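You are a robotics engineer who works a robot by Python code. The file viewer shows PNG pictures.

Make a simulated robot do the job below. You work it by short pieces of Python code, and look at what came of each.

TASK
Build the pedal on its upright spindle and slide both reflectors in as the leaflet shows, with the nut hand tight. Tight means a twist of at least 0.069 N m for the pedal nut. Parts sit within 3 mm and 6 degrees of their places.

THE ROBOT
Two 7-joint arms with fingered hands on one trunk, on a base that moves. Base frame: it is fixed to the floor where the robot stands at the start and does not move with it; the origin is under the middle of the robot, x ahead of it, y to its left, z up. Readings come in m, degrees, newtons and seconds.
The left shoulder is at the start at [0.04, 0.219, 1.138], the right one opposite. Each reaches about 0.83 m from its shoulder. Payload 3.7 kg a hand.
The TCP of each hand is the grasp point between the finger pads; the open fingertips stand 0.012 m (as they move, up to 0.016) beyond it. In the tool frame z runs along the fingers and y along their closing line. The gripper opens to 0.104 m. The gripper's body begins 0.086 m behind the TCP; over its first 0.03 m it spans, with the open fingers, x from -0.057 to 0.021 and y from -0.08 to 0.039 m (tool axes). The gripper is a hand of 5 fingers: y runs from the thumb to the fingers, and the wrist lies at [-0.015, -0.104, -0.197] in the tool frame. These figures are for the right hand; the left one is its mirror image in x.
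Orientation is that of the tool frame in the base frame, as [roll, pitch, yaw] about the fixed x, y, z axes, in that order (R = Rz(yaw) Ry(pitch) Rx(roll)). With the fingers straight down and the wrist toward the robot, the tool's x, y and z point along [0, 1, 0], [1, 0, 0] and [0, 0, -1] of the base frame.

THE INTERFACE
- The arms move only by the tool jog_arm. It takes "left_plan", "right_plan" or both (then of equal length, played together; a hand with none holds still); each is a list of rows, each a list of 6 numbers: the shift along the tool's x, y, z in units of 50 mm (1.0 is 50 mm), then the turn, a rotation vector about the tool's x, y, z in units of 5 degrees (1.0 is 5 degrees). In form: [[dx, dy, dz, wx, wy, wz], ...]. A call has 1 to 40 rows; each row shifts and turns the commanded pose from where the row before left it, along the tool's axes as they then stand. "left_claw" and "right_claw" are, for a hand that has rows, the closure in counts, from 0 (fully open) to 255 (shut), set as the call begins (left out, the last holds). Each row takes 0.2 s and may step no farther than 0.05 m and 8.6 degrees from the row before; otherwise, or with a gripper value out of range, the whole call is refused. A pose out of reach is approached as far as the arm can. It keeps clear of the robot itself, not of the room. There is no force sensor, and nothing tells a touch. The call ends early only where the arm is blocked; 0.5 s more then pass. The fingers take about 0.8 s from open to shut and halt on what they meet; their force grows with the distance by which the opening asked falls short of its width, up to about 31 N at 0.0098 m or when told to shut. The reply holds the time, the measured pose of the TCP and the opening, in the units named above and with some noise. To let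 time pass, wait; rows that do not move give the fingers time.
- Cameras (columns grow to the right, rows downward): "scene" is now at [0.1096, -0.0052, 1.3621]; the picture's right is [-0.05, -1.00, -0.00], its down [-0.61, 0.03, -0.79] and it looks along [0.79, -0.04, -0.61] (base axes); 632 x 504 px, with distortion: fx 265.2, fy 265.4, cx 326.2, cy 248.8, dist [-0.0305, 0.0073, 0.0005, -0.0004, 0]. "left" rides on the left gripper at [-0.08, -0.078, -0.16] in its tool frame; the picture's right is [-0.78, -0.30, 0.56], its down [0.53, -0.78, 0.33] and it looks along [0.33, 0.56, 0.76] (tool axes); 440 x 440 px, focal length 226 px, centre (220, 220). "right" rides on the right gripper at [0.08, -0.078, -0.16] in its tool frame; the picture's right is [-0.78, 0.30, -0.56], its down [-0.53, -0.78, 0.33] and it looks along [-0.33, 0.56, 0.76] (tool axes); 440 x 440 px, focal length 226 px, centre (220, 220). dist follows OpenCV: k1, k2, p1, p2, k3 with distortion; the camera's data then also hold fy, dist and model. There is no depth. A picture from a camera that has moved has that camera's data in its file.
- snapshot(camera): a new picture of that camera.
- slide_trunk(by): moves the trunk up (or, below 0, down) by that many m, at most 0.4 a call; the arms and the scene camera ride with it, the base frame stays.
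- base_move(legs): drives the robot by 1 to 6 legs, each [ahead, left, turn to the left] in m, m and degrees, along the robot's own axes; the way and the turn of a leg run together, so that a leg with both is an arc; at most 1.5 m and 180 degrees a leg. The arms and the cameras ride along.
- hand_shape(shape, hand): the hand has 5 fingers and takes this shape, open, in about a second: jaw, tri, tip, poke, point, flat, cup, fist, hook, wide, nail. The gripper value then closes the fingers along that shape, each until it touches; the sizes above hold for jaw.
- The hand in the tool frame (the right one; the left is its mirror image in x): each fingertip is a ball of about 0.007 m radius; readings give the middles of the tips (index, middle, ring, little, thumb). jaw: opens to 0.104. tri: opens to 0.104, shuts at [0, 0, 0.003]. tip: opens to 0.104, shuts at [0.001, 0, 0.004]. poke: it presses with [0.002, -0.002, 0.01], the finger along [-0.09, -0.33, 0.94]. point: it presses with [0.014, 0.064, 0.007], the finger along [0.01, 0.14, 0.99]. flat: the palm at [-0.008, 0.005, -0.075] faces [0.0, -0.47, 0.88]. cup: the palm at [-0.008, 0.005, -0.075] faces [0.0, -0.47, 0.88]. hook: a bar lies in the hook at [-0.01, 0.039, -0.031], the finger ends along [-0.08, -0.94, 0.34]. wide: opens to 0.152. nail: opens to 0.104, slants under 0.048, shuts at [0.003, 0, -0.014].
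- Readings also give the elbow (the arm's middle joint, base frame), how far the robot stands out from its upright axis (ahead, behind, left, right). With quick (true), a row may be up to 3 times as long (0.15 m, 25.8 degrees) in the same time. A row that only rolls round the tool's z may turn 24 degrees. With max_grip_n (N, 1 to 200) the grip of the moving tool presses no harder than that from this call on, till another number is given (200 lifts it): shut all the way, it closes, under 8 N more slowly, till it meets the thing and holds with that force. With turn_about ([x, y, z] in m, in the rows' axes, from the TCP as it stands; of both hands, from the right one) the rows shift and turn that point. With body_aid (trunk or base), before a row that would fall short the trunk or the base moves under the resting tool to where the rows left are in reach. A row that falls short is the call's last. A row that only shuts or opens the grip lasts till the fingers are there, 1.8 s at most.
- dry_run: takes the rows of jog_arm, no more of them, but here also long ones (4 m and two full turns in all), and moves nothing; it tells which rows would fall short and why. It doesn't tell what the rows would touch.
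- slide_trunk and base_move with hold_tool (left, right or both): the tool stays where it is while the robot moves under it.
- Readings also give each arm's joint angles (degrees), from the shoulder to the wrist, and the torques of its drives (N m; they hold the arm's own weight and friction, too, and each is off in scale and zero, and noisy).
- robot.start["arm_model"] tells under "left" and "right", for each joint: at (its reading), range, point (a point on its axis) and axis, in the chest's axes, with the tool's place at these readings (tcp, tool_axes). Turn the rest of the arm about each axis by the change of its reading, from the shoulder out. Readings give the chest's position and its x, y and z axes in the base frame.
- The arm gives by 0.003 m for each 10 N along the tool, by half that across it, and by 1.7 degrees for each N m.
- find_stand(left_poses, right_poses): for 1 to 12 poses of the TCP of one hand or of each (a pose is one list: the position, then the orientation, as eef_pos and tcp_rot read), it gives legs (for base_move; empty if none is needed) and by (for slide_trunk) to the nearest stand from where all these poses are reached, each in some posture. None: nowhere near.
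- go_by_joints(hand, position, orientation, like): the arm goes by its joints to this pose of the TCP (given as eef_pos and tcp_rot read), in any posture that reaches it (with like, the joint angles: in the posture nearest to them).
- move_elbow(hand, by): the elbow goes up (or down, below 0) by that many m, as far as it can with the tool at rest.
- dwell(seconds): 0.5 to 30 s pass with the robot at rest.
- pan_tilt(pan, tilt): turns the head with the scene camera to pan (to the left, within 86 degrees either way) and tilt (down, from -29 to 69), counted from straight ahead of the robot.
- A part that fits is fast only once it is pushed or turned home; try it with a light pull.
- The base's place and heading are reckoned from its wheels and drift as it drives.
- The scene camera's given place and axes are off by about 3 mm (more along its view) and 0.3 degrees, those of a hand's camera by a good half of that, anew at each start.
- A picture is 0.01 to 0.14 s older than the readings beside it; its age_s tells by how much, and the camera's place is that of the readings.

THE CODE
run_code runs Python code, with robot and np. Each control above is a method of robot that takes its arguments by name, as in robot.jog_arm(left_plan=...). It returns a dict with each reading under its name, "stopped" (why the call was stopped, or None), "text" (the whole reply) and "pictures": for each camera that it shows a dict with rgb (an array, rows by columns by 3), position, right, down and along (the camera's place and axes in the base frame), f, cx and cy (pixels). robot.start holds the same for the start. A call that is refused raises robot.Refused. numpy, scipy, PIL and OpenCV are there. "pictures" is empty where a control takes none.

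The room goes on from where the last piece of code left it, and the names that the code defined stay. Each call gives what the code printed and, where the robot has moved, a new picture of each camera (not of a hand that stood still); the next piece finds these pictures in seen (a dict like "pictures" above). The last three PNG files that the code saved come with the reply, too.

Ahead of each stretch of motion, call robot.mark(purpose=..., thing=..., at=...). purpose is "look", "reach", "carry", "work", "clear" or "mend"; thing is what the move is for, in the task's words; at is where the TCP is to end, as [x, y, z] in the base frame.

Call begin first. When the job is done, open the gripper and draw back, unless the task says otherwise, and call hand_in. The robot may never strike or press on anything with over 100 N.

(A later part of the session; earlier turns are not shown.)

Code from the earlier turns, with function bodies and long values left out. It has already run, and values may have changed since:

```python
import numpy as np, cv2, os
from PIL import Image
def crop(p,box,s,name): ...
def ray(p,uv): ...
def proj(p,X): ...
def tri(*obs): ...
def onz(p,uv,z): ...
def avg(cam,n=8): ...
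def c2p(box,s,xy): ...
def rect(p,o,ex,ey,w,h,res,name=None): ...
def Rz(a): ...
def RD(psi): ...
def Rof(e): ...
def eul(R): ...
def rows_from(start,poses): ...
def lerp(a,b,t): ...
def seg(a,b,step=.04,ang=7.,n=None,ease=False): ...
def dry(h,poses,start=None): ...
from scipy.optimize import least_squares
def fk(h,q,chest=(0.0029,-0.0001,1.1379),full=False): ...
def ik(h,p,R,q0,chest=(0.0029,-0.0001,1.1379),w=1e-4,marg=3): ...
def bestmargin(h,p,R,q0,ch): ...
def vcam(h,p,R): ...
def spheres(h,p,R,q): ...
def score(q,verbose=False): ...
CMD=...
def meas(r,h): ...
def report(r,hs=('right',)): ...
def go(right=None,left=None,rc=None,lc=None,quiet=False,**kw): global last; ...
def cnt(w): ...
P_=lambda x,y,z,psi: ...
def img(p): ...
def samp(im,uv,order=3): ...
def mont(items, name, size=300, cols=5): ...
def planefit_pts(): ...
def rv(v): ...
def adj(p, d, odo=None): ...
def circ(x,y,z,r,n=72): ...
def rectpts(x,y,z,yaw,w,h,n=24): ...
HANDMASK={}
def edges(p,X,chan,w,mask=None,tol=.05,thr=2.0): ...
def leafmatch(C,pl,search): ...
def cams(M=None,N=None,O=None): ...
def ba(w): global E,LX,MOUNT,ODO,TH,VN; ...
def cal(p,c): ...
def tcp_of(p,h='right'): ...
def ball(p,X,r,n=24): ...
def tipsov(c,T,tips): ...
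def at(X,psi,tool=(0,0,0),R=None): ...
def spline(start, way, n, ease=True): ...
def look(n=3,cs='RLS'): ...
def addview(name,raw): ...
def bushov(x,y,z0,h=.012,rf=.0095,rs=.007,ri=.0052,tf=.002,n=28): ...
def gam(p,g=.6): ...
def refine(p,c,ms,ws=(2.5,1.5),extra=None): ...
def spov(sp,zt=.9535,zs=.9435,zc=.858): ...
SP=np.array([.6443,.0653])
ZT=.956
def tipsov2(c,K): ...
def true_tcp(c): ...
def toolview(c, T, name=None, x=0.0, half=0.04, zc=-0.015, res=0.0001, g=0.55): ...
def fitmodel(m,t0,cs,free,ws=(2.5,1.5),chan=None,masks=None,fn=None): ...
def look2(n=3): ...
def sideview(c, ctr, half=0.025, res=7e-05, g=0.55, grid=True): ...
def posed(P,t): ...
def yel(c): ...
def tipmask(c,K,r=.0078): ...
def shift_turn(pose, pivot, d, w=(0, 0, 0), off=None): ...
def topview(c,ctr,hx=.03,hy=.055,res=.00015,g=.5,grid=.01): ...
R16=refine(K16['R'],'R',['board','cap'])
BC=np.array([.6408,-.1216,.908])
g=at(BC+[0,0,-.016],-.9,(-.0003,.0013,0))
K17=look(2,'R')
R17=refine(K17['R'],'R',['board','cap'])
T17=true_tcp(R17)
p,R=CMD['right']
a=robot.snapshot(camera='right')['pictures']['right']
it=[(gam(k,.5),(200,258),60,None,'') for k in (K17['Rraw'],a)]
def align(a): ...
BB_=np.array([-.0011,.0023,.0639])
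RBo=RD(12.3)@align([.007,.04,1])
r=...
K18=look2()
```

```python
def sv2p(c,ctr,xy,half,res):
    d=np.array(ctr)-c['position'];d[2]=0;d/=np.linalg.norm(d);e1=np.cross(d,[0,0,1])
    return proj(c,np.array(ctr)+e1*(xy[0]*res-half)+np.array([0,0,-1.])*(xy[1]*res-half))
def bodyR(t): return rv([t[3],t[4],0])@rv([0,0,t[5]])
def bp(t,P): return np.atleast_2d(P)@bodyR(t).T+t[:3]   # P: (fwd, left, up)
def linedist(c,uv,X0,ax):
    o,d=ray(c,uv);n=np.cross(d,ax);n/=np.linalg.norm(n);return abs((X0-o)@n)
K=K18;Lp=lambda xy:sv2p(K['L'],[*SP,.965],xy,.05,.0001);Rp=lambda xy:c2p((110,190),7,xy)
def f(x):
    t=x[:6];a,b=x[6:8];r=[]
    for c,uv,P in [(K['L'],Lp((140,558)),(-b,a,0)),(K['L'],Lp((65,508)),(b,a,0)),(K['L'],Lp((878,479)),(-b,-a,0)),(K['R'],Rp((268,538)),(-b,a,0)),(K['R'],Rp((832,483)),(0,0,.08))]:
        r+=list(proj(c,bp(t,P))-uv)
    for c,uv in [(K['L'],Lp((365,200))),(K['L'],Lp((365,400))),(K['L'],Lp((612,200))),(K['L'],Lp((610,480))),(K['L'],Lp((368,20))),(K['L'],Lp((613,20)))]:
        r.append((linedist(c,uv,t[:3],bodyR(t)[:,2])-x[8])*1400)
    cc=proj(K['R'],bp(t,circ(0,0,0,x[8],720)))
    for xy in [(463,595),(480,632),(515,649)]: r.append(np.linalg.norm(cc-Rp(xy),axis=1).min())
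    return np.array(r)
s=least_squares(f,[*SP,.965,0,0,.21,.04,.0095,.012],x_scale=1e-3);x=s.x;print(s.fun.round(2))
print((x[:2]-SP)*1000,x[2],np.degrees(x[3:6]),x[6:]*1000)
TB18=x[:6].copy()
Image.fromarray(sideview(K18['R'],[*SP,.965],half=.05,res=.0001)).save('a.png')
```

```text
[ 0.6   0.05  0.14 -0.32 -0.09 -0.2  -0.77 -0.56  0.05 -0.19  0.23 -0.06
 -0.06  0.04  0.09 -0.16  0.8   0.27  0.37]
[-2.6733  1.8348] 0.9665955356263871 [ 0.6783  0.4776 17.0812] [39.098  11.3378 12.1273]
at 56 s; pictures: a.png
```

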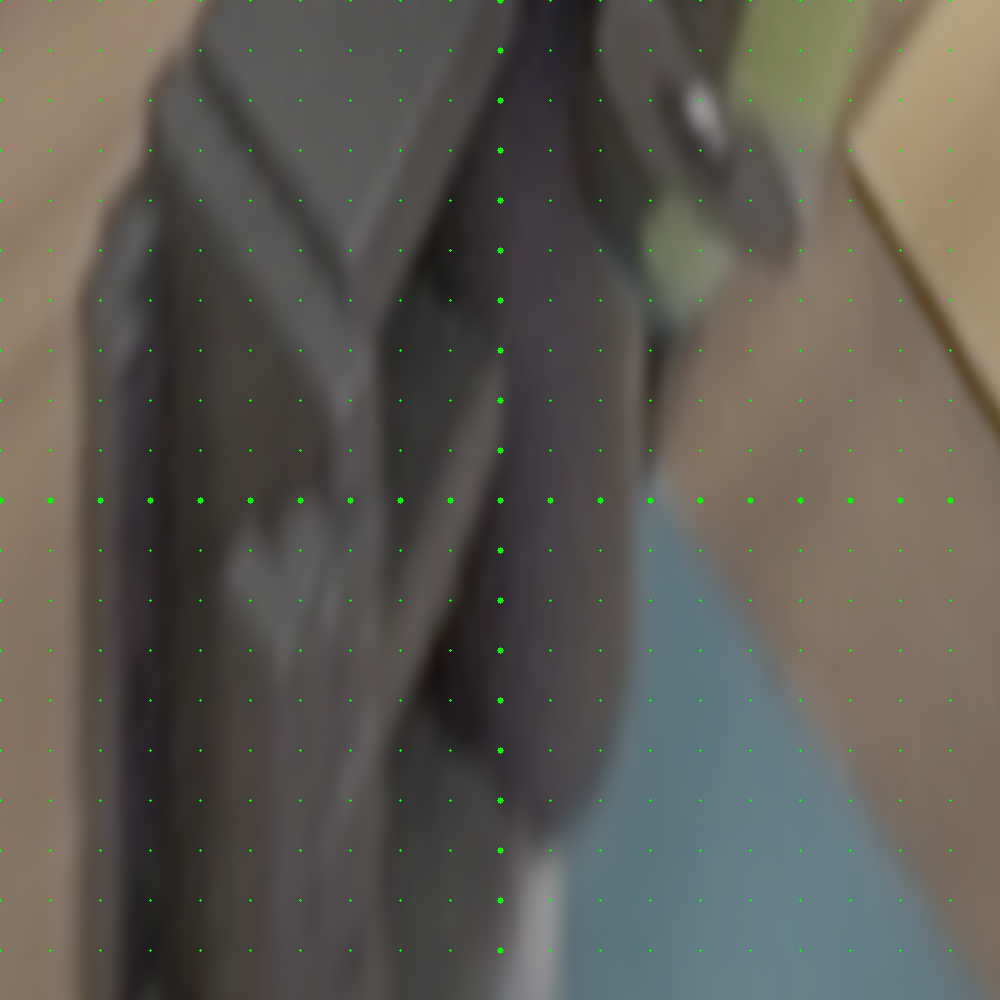

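```python
off=K18['T'][0]-CMD['right'][0]
g1=shift_turn(CMD['right'],TB18[:3],[.0029,-.0018,-.003],[-.6,-.4,-4.5],off)
g2=(g1[0]+[0,0,-.022],g1[1]);g3=(g1[0]+[0,0,-.084],g1[1])
r=go(right=seg(CMD['right'],g1,n=2)+seg(g1,g2,n=4)+seg(g2,g3,n=6))
K19=look2()
Image.fromarray(np.hstack([sideview(K19[c],[*SP,.885],half=.045,res=.00012) for c in 'RL'])).save('a.png')
crop(gam(K19['R'],.5),(110,190,290,330),7,'b.png')
```

```text
right t 58.7 pos [0.6472 0.0654 0.9414] err mm [-0.6 -0.8 -0.5] rot err [0.03 0.2  0.19] w 0.0168 q [111.4, 24.5, -116.2, 102.1, -110.5, 58.8, -101.6] tau [17.58, 0.37, 5.82, 0.19, -0.78, -0.23, 0.03]
tcp [0.6463 0.0647 0.9402] minus cmd mm [-1.5 -1.4 -1.7] rot [0.15 0.25 0.15]
refine R [-0.97 -1.45 -0.27] [ 0.09 -0.07  0.04] 30
refine L [ 0.54  0.75 -0.59] [-0.04  0.05  0.02] 21
true tcp [0.6468 0.0668 0.9402] [-0.9  0.6 -1.7]
at 59 s; pictures: scene, right, a.png, b.png
```

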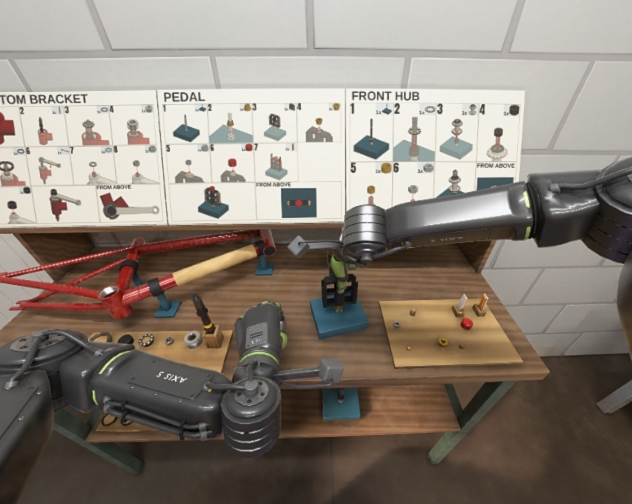

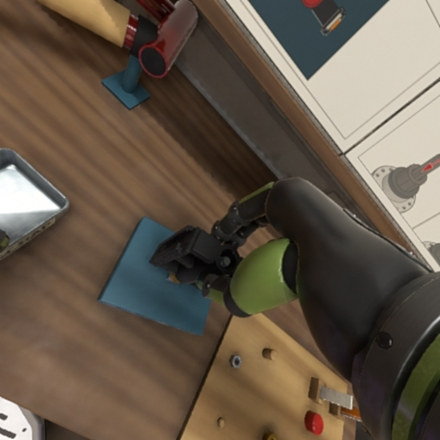

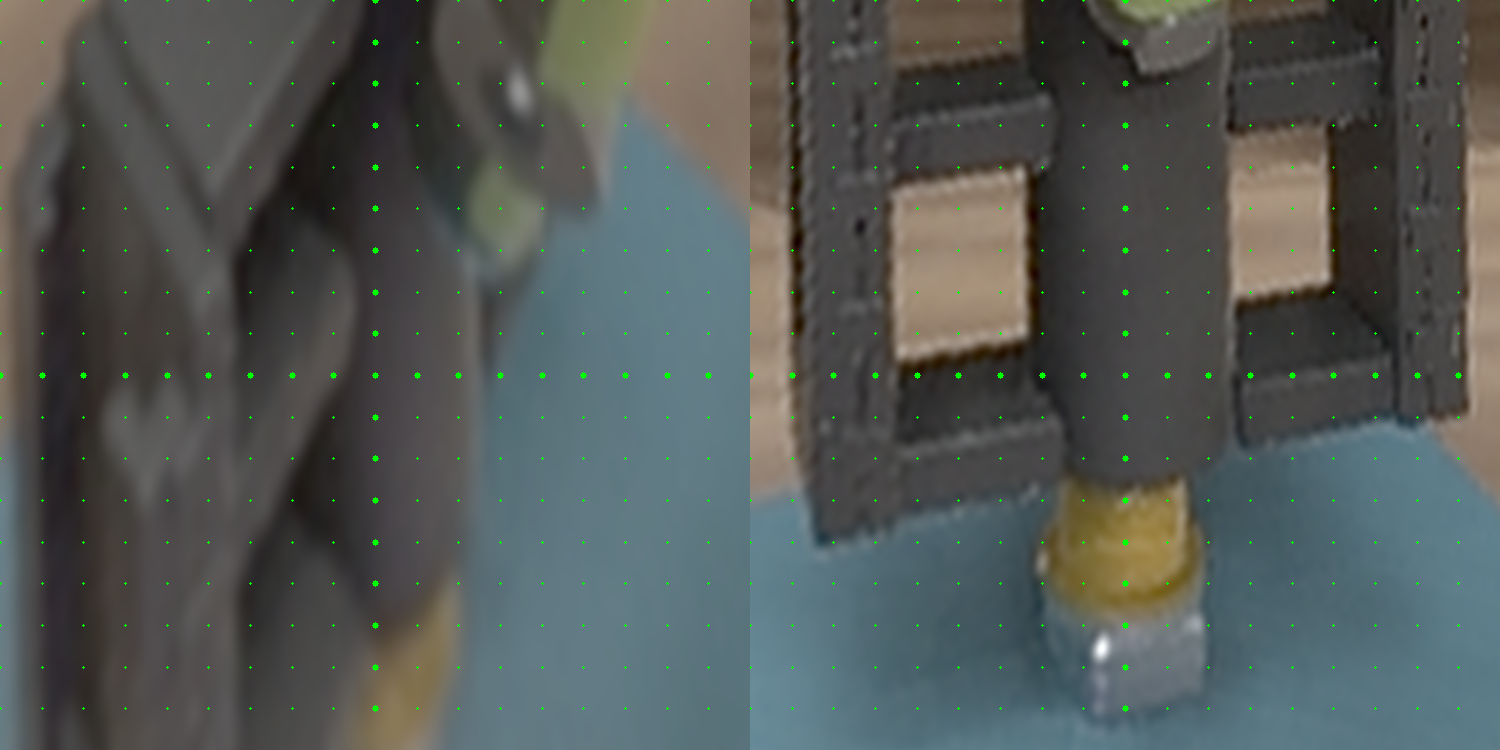

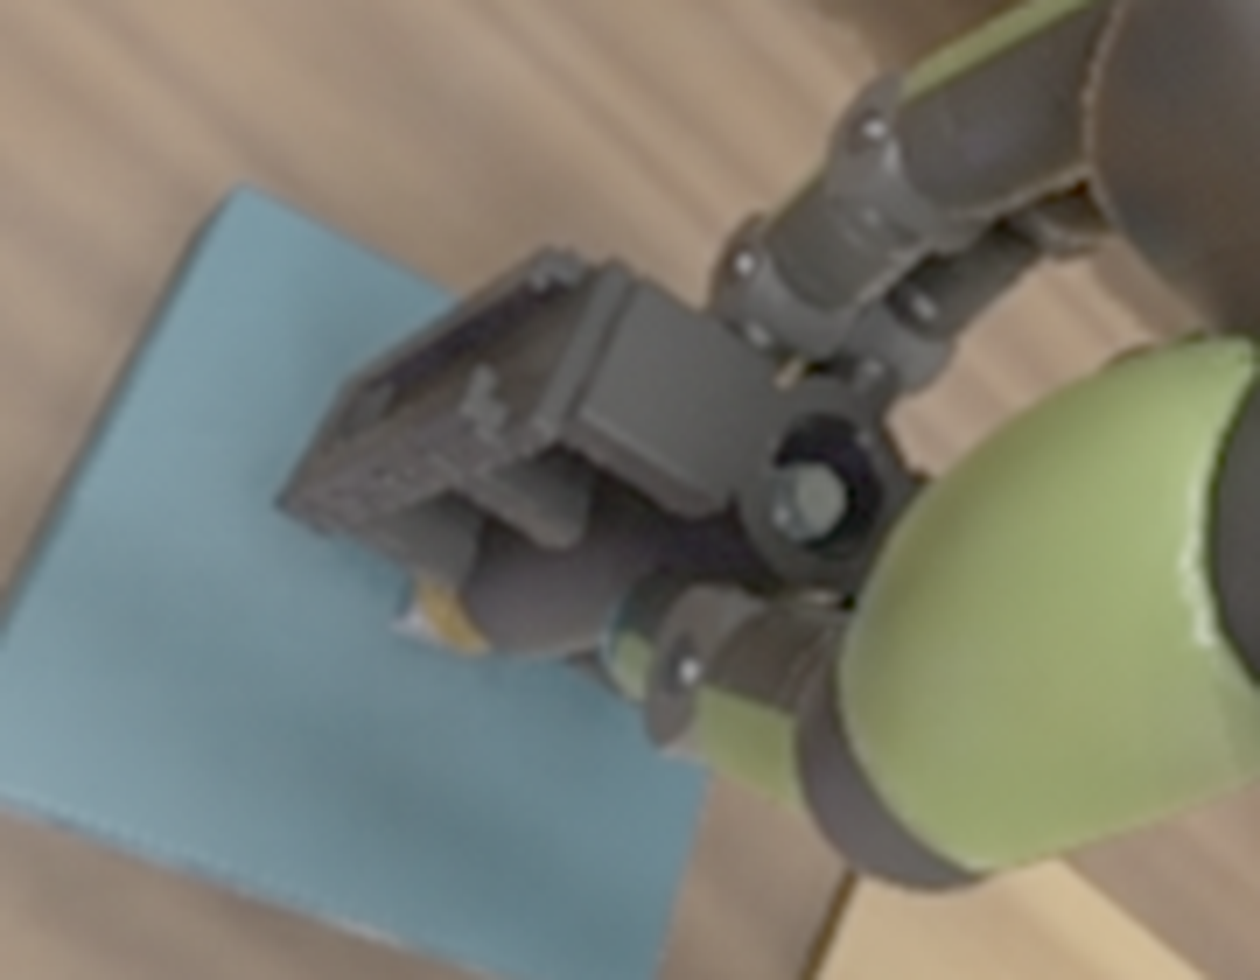

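```python
K=K19
m=HANDMASK['R'].copy();cv2.fillConvexPoly(m,np.array([(140,262),(185,218),(240,240),(240,300),(170,292)]),1)
K['R']=refine(cal(K['Rraw'],'R'),'R',['base','board','cap'],extra=m)
Lp=lambda xy:sv2p(K['L'],[*SP,.885],(xy[0]-750,xy[1]),.045,.00012)
def f(x):
    t=x[:6];a,b=.0391,.0113;r=[]
    for c,uv,P in [(K['L'],Lp((820,548)),(-b,a,0)),(K['L'],Lp((1468,412)),(-b,-a,0)),(K['R'],Rp((277,503)),(-b,a,0)),(K['R'],Rp((828,480)),(0,0,.08))]:
        r+=list(proj(c,bp(t,P))-uv)
    for c,uv in [(K['L'],Lp(xy)) for xy in [(1028,250),(1232,250),(1031,340),(1235,400),(1023,30),(1228,30)]]:
        r.append((linedist(c,uv,t[:3],bodyR(t)[:,2])-.0122)*1400)
    cc=proj(K['R'],bp(t,circ(0,0,0,.012,720)))
    for xy in [(460,595),(480,637),(520,656)]: r.append(np.linalg.norm(cc-Rp(xy),axis=1).min())
    return np.array(r)
s=least_squares(f,[*SP,.878,0,0,.1],x_scale=1e-3);x=s.x;print(s.fun.round(2))
print((x[:2]-SP)*1000,x[2],np.degrees(x[3:6]),'top',(bp(x,(0,0,.08))[0,:2]-SP)*1000)
print('tip',(onz(K['R'],Rp((817,497)),ZT)[:2]-SP)*1000)
TB19=x.copy()
```

```text
refine R [ 0.05 -0.87  0.13] [ 0.08 -0.   -0.01] 94
[-0.09 -0.36  0.58 -0.22 -1.34 -0.11 -0.26 -0.17  0.29 -0.04  0.08 -0.01
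  0.4  -0.01  0.39  0.54  0.77]
[ 1.2075 -1.3532] 0.8790868978368126 [-1.1431 -0.1403  5.4548] top [1.0117 0.2428]
tip [ 0.1799 -1.2774]
at 59 s; pictures: none, as the robot has not moved
```

```python
robot.mark(purpose='work',thing='pedal body',at=[.645,.066,.926])
off=true_tcp(K['R'])[0]-CMD['right'][0]
g1=shift_turn(CMD['right'],TB19[:3],[-.0011,.0014,-.002],[1.3,.1,6.5],off)
g2=(g1[0]+[0,0,-.007],g1[1])
r=go(right=seg(CMD['right'],g1,n=2)+seg(g1,g2,n=4))
K20=look2()
Image.fromarray(np.hstack([sideview(K20[c],[*SP,.885],half=.045,res=.00012) for c in 'RL'])).save('a.png')
crop(gam(K20['R'],.5),(110,190,290,330),7,'b.png')
```

```text
right t 60.4 pos [0.6462 0.0676 0.9336] err mm [-0.5  1.2  0.7] rot err [0.05 0.06 0.1 ] w 0.016 q [109.9, 26.6, -116.1, 102.4, -110.9, 53.8, -107.9] tau [16.87, -0.03, 7.04, -0.13, -0.75, -0.29, 0.06]
tcp [0.6457 0.0672 0.9344] minus cmd mm [-1.   0.9  1.5] rot [-0.02  0.1   0.12]
refine R [-0.57 -0.59  0.06] [ 0.04 -0.04  0.01] 29
refine L [ 0.54  0.79 -0.55] [-0.05  0.05  0.02] 19
true tcp [0.6458 0.0682 0.9342] [-0.9  1.8  1.2]
at 60 s; pictures: scene, right, a.png, b.png
```

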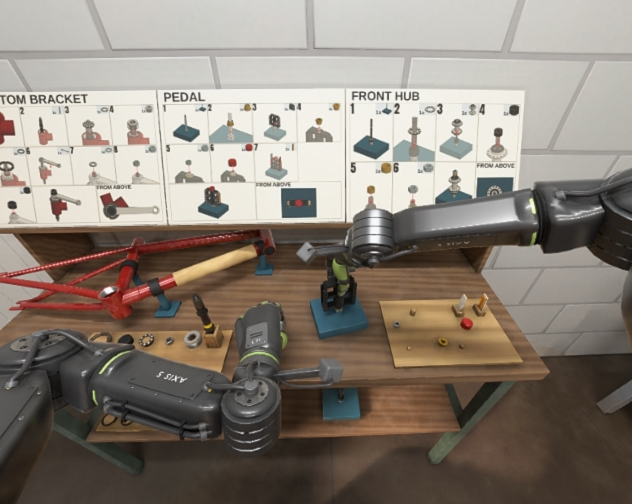

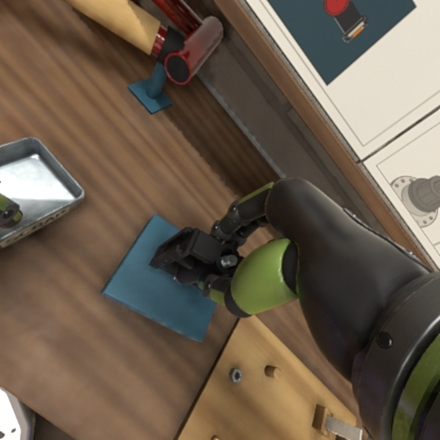

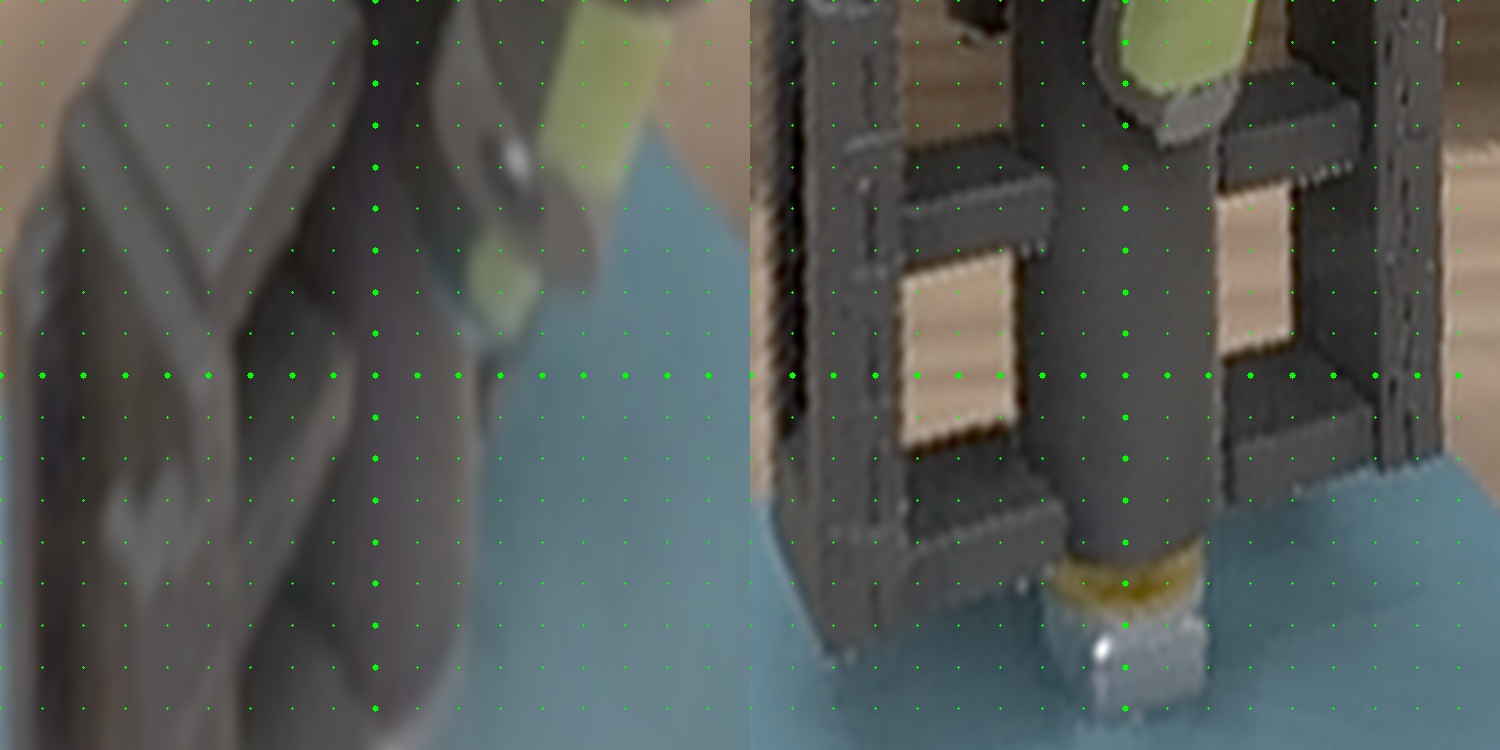

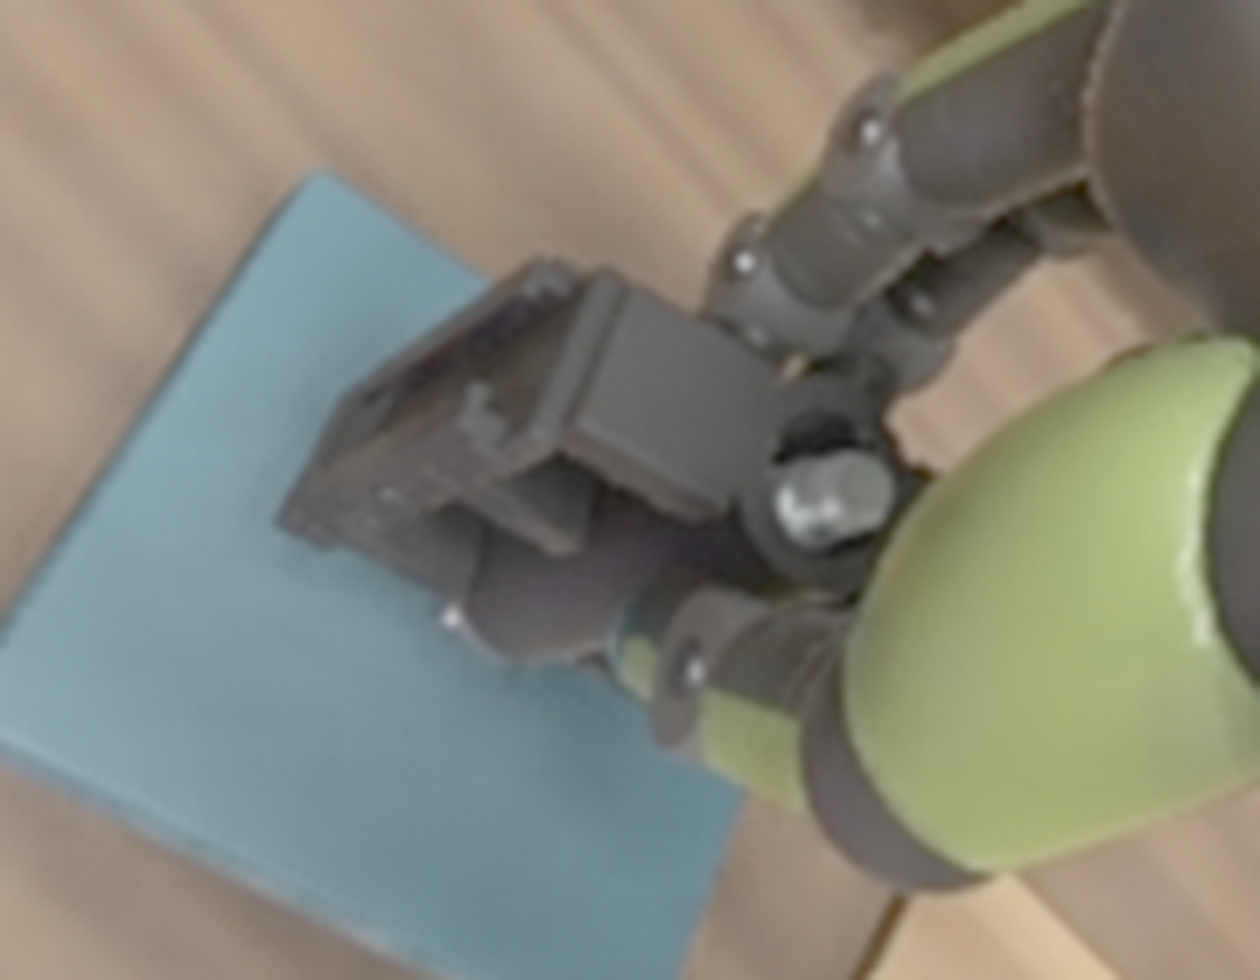

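```python
p,R=CMD['right'];g=(p+[-.0008,-.0009,-.0085],R)
r=go(right=seg(CMD['right'],g,n=4))
K21=look2()
Image.fromarray(np.hstack([sideview(K21['L'],[*SP,z],half=.045,res=.00012) for z in (.885,.94)])).save('a.png')
crop(gam(K21['R'],.5),(110,190,290,330),7,'b.png')
```

```text
right t 61.5 pos [0.6453 0.0657 0.927 ] err mm [-0.6  0.2  2.6] rot err [ 0.1  -0.13  0.1 ] w 0.0158 q [109.2, 26.9, -116.4, 102.9, -112.3, 53.4, -107.1] tau [14.57, 0.26, 4.61, 0.86, -0.32, -0.12, -0.07]
tcp [0.6444 0.0656 0.9283] minus cmd mm [-1.4  0.1  3.9] rot [0.02 0.02 0.15]
refine R [-0.53 -0.7   0.17] [ 0.05 -0.03  0.01] 28
refine L [ 0.52  0.86 -0.5 ] [-0.05  0.05  0.02] 21
true tcp [0.6448 0.0666 0.9281] [-1.1  1.1  3.6]
at 62 s; pictures: scene, right, a.png, b.png
```

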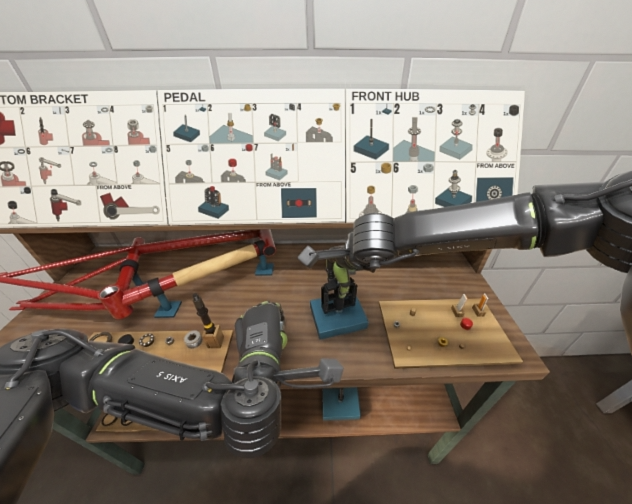

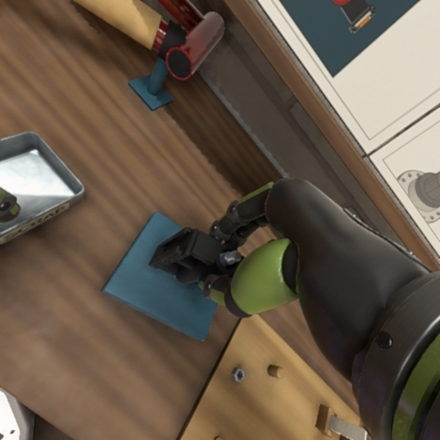

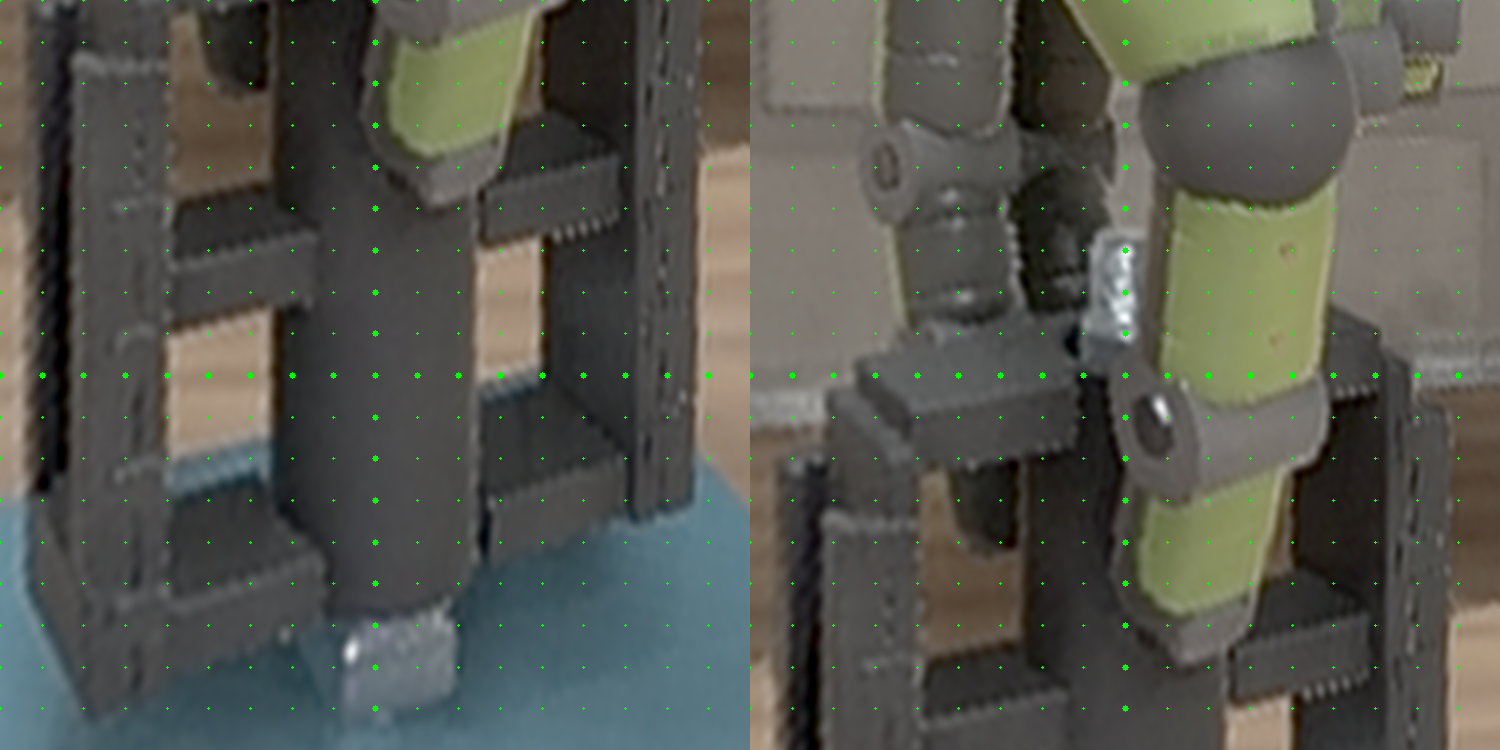

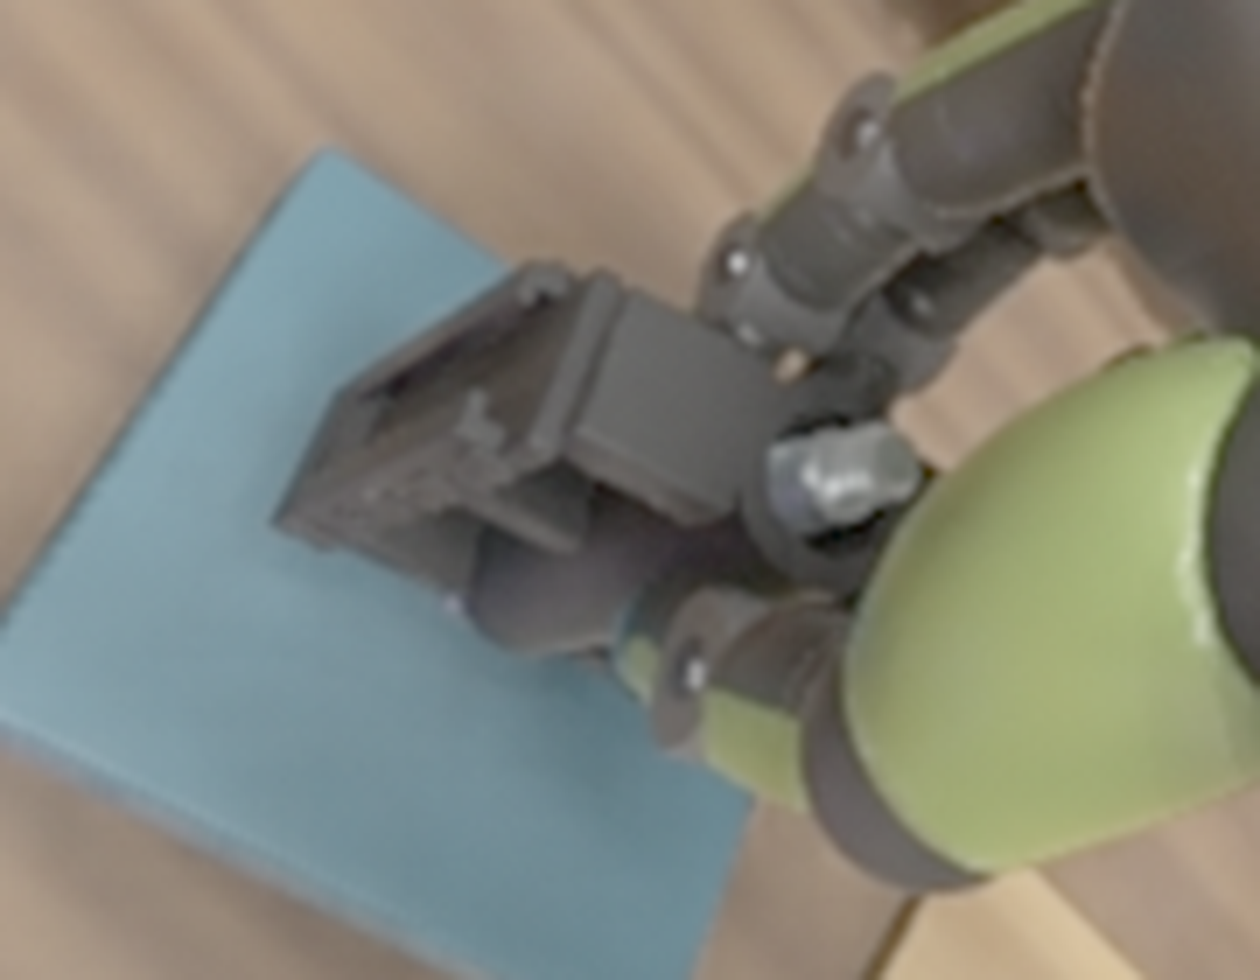

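```python
C=cams()
ims=[topview(c,[.5545,-.1625,.8403],hx=.02,hy=.02,res=.0001,grid=.005,g=.7) for c in (C['R2'],R16,R17)]
ims2=[topview(c,[.610,-.072,.835],hx=.02,hy=.02,res=.0001,grid=.005,g=.7) for c in (C['L0'],R16,R17)]
Image.fromarray(np.vstack([np.hstack(ims),np.hstack(ims2)])).save('a.png')
robot.mark(purpose='clear',thing='pedal body',at=[.645,.066,.98])
p,R=CMD['right']
r=go(right=[(p+[0,0,.002],R),(p+[0,0,.003],R)],rc=cnt(.05),quiet=True)
robot.mark(purpose='reach',thing='upper bush',at=[.554,-.162,.83])
OFF=np.array([-.001,.001,.001])
r=go(right=spline(CMD['right'],[(p+[0,0,.05],R),at([.625,0.0,.995],-8),at([.565,-.14,.94],-45),at([.5545,-.1625,.885],-55)],16))
r=robot.hand_shape(shape='nail',hand='right');last=r
L22=refine(cal(avg('left',4),'L'),'L',['base'],extra=HANDMASK['L'])
Image.fromarray(sideview(L22,[*SP,.91],half=.06,res=.00011)).save('b.png')
```

```text
right t 66.7 pos [ 0.556  -0.1631  0.8857] err mm [0.5 0.4 1.7] rot err [0.08 0.06 0.4 ] w 0.0508 q [108.5, 50.0, -124.1, 122.9, -120.5, 89.9, -49.6] tau [12.99, -1.69, 5.29, 1.64, -0.58, 0.57, -0.03]
refine L [0.21 0.56 0.02] [-0.04  0.01  0.02] 22
at 68 s; pictures: scene, right, a.png, b.png
```

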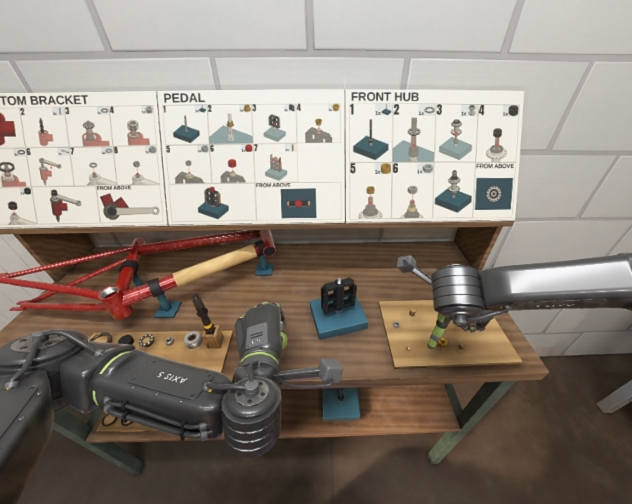

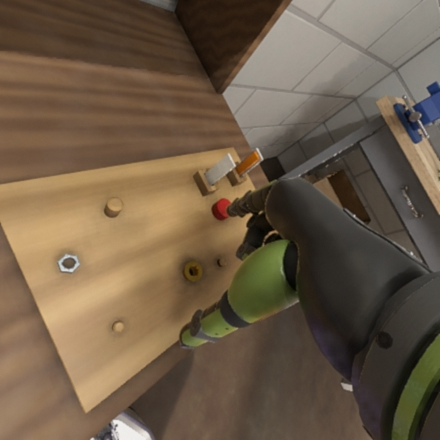

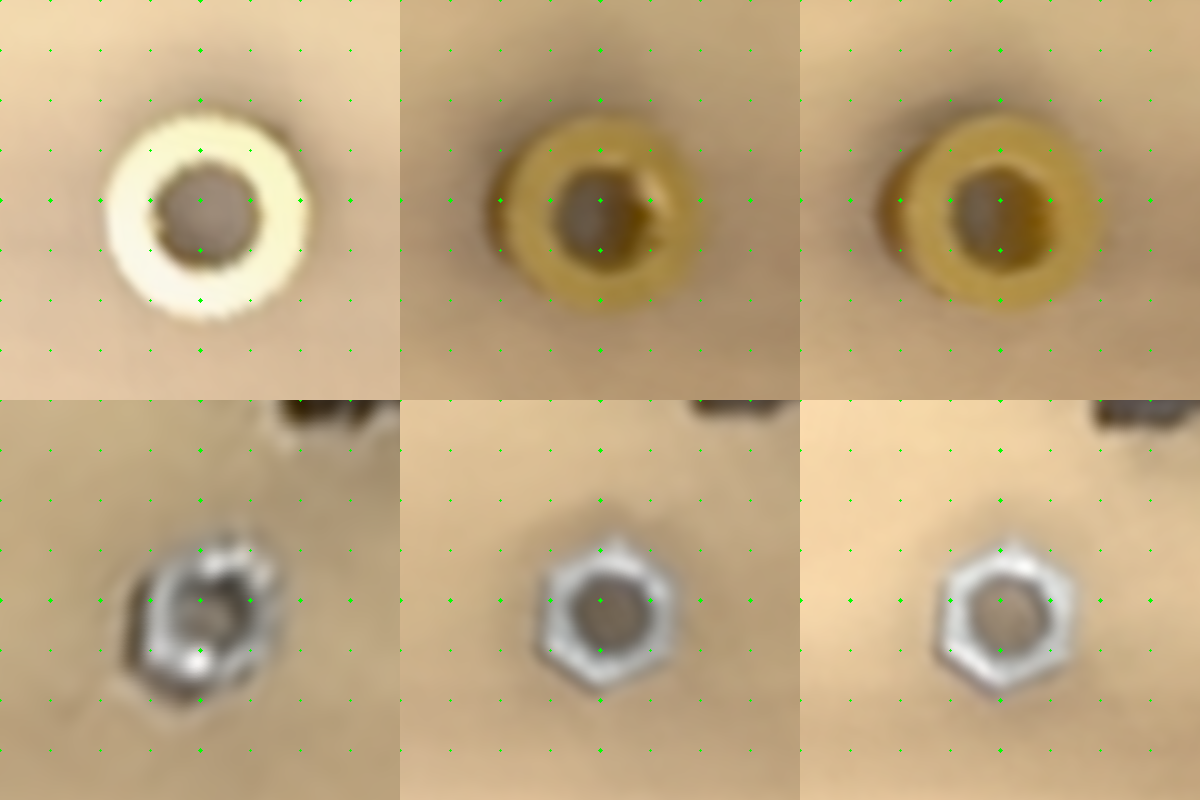

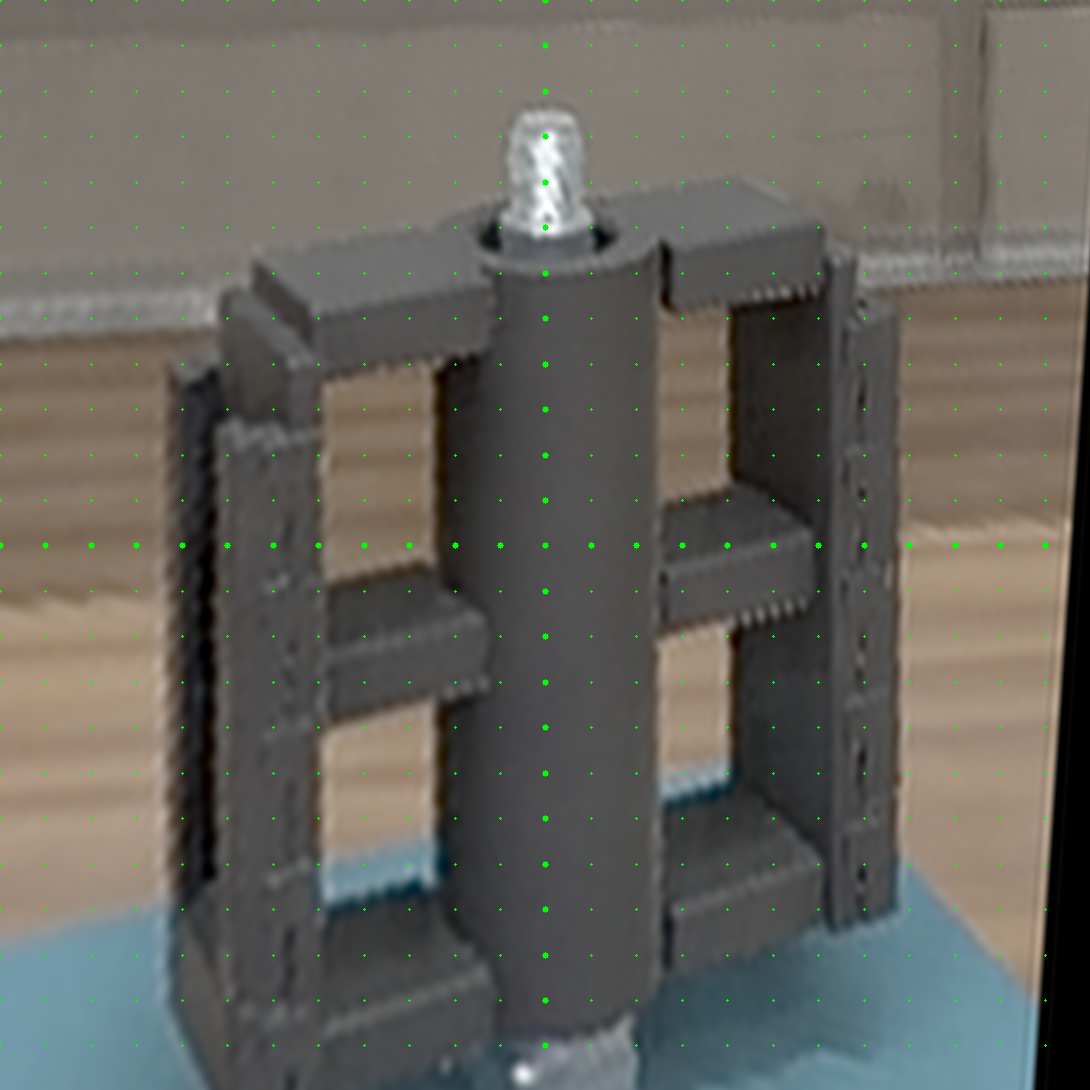

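```python
BA=np.array([.5529,-.1631,.8358]);OFF=np.array([0.,.0005,.0015]);NAIL=np.array([.0025,-.0005,-.0065])
g1=at(BA+[0,0,.022],-55,NAIL)
r=go(right=seg(CMD['right'],g1,n=5),rc=177)
print(r['right_fingertips'])
if r['right_fingertips'][0][2]<-.010:
    r=go(right=seg(CMD['right'],at(BA+[0,0,.002],-55,NAIL),n=3))
def look1(ms=('board','cap'),n=3):
    K=look(n,'R');K['R']=refine(K['R'],'R',list(ms));K['T']=true_tcp(K['R']);K['tips']=[K['tips'][0],K['tips'][2]]
    print('true tcp',K['T'][0],((K['T'][0]-CMD['right'][0])*1000).round(1));return K
K23=look1(['board'])
Image.fromarray(topview(K23['R'],[*BA[:2],.8403],hx=.035,hy=.035,res=.0001,grid=.005,g=.7)).save('a.png')
print('bush in tool',K23['T'][1].T@(np.r_[BA[:2],.8403]-K23['T'][0]),K23['tips'])
```

```text
right t 69.1 pos [ 0.5499 -0.1647  0.8518] err mm [-1.2  0.7  2. ] rot err [0.08 0.06 0.3 ] w 0.0373 q [103.9, 49.4, -125.9, 122.4, -125.2, 88.0, -46.4] tau [13.77, -1.22, 4.95, 2.42, -0.62, 0.53, -0.13]
[[0.0024, 0.0246, -0.0133], [-0.009, -0.0031, -0.0482], [-0.0252, -0.0073, -0.0549], [-0.0357, -0.0079, -0.0614], [0.0016, -0.0249, -0.0155]]
right t 70.4 pos [ 0.5514 -0.1652  0.8326] err mm [0.3 0.2 2.8] rot err [ 0.14 -0.02  0.4 ] w 0.0317 q [99.5, 49.7, -124.3, 121.2, -128.2, 88.0, -46.0] tau [12.85, -0.92, 4.6, 2.27, -0.7, 0.36, -0.03]
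tcp [ 0.5499 -0.165   0.8318] minus cmd mm [-1.2  0.4  2. ] rot [ 0.3  -0.02  0.28]
refine R [-0.12 -0.23  0.27] [-0.   -0.    0.02] 47
true tcp [ 0.5502 -0.1652  0.8316] [-1.   0.3  1.8]
bush in tool [ 0.0035 -0.0002 -0.0087] [[0.0015, 0.0233, -0.0144], [0.0024, -0.0245, -0.0144]]
at 70 s; pictures: scene, right, a.png
```

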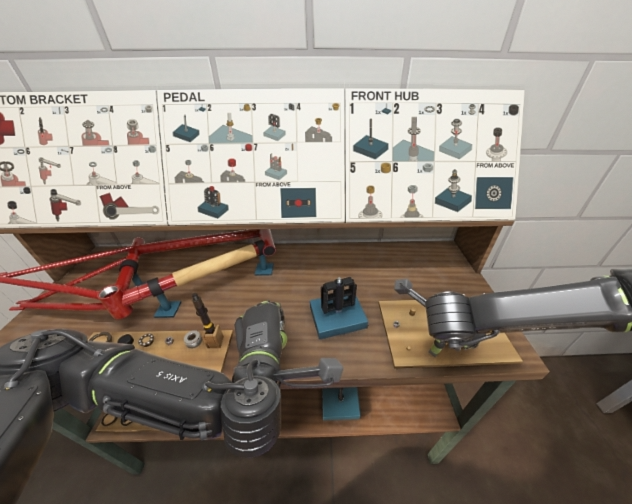

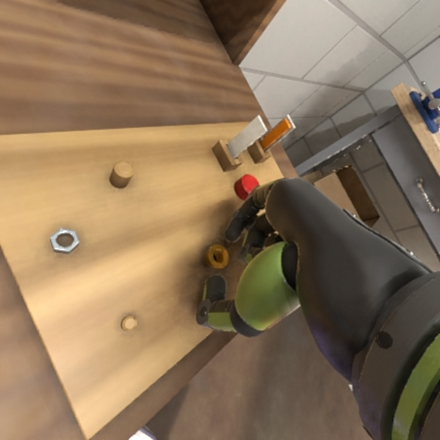

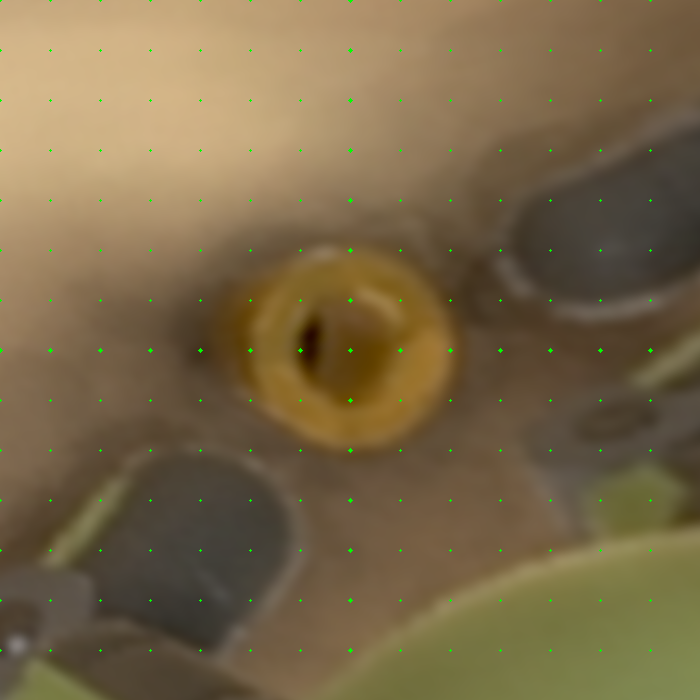

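```python
p,R=CMD['right'];g=(p+R@[.0012,0,.0026],R)
r=go(right=seg(CMD['right'],g,n=2),quiet=True)
r=go(right=[g],rc=255,max_grip_n=5)
r=robot.dwell(seconds=.5);last=r;print(r['clock'],r['right_gripper_width'],r['right_fingertips'],r['right_joint torques'])
K24=look1(['board'],2)
Image.fromarray(topview(K24['R'],[*BA[:2],.8403],hx=.035,hy=.035,res=.0001,grid=.005,g=.7)).save('a.png')
print('bush in tool',K24['T'][1].T@(np.r_[BA[:2],.8403]-K24['T'][0]),K24['tips'])
```

```text
right t 72.5 pos [ 0.5511 -0.1643  0.8299] err mm [-1.   0.5  2.7] rot err [ 0.14 -0.02  0.4 ] w 0.015 q [99.1, 49.2, -124.4, 120.7, -128.4, 87.8, -45.8] tau [13.78, -0.42, 4.94, 2.33, -0.42, 0.41, -0.06]
73.0 0.0129 [[0.0038, 0.0098, -0.0142], [-0.0095, -0.0032, -0.05], [-0.0254, -0.0072, -0.0588], [-0.0361, -0.0077, -0.0648], [0.0023, -0.0193, -0.0146]] [12.5, -0.12, 3.87, 2.45, -0.42, 0.3, -0.07]
tcp [ 0.5507 -0.1631  0.8309] minus cmd mm [-1.4  1.6  3.7] rot [ 0.35 -0.02  0.38]
refine R [-0.4  -0.56  0.88] [-0.01 -0.    0.05] 47
true tcp [ 0.5514 -0.1636  0.8302] [-0.7  1.2  3. ]
bush in tool [ 0.0015  0.0004 -0.0101] [[0.0038, 0.0098, -0.0142], [0.0023, -0.0193, -0.0146]]
at 73 s; pictures: scene, right, a.png
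```

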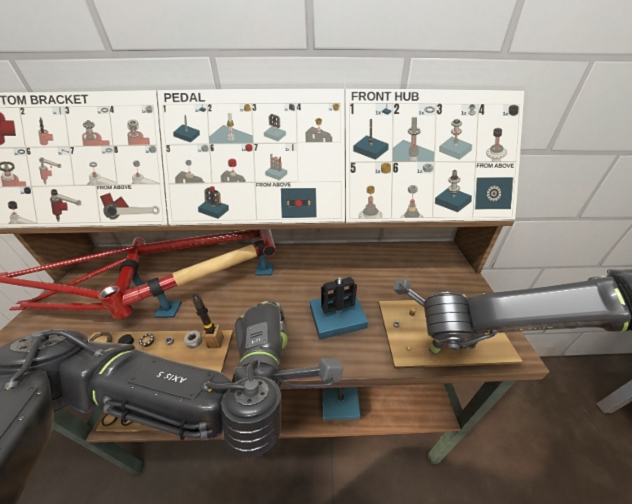

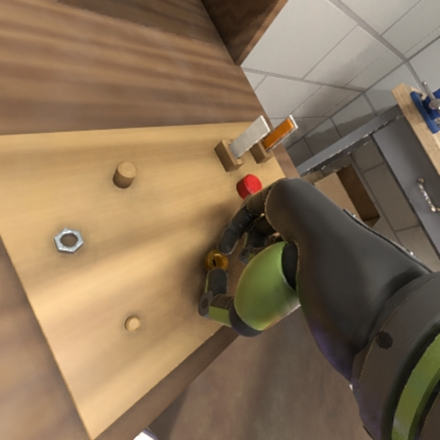

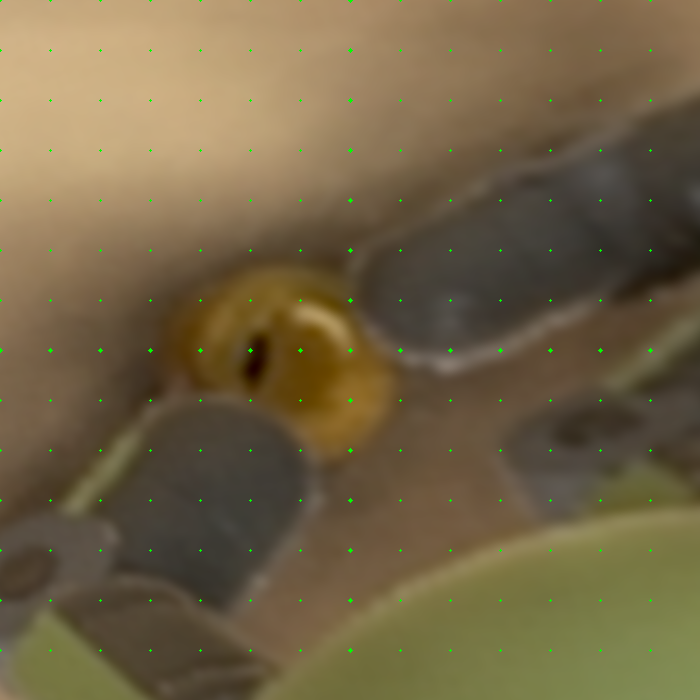

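```python
robot.mark(purpose='carry',thing='upper bush',at=[.644,.063,.966])
p,R=CMD['right']
r=go(right=[(p+[0,0,z],R) for z in (.005,.013,.021,.029)])
a=robot.snapshot(camera='right')['pictures']['right']
it=[(gam(k),(218,260),30,None,'') for k in (K24['Rraw'],a)]
mont(it,'a.png',600,2);print(r['right_fingertips'])
```

```text
right t 74.3 pos [ 0.5521 -0.1636  0.8576] err mm [-0.   1.2  1.4] rot err [0.08 0.06 0.3 ] w 0.0115 q [102.1, 50.1, -123.2, 122.1, -125.5, 89.4, -47.6] tau [13.35, -0.43, 4.82, 2.39, -0.58, 0.5, -0.05]
[[0.0045, 0.0092, -0.0125], [-0.009, -0.002, -0.0569], [-0.0243, -0.0061, -0.0634], [-0.037, -0.0061, -0.0692], [0.0023, -0.0193, -0.0146]]
at 74 s; pictures: scene, right, a.png
```

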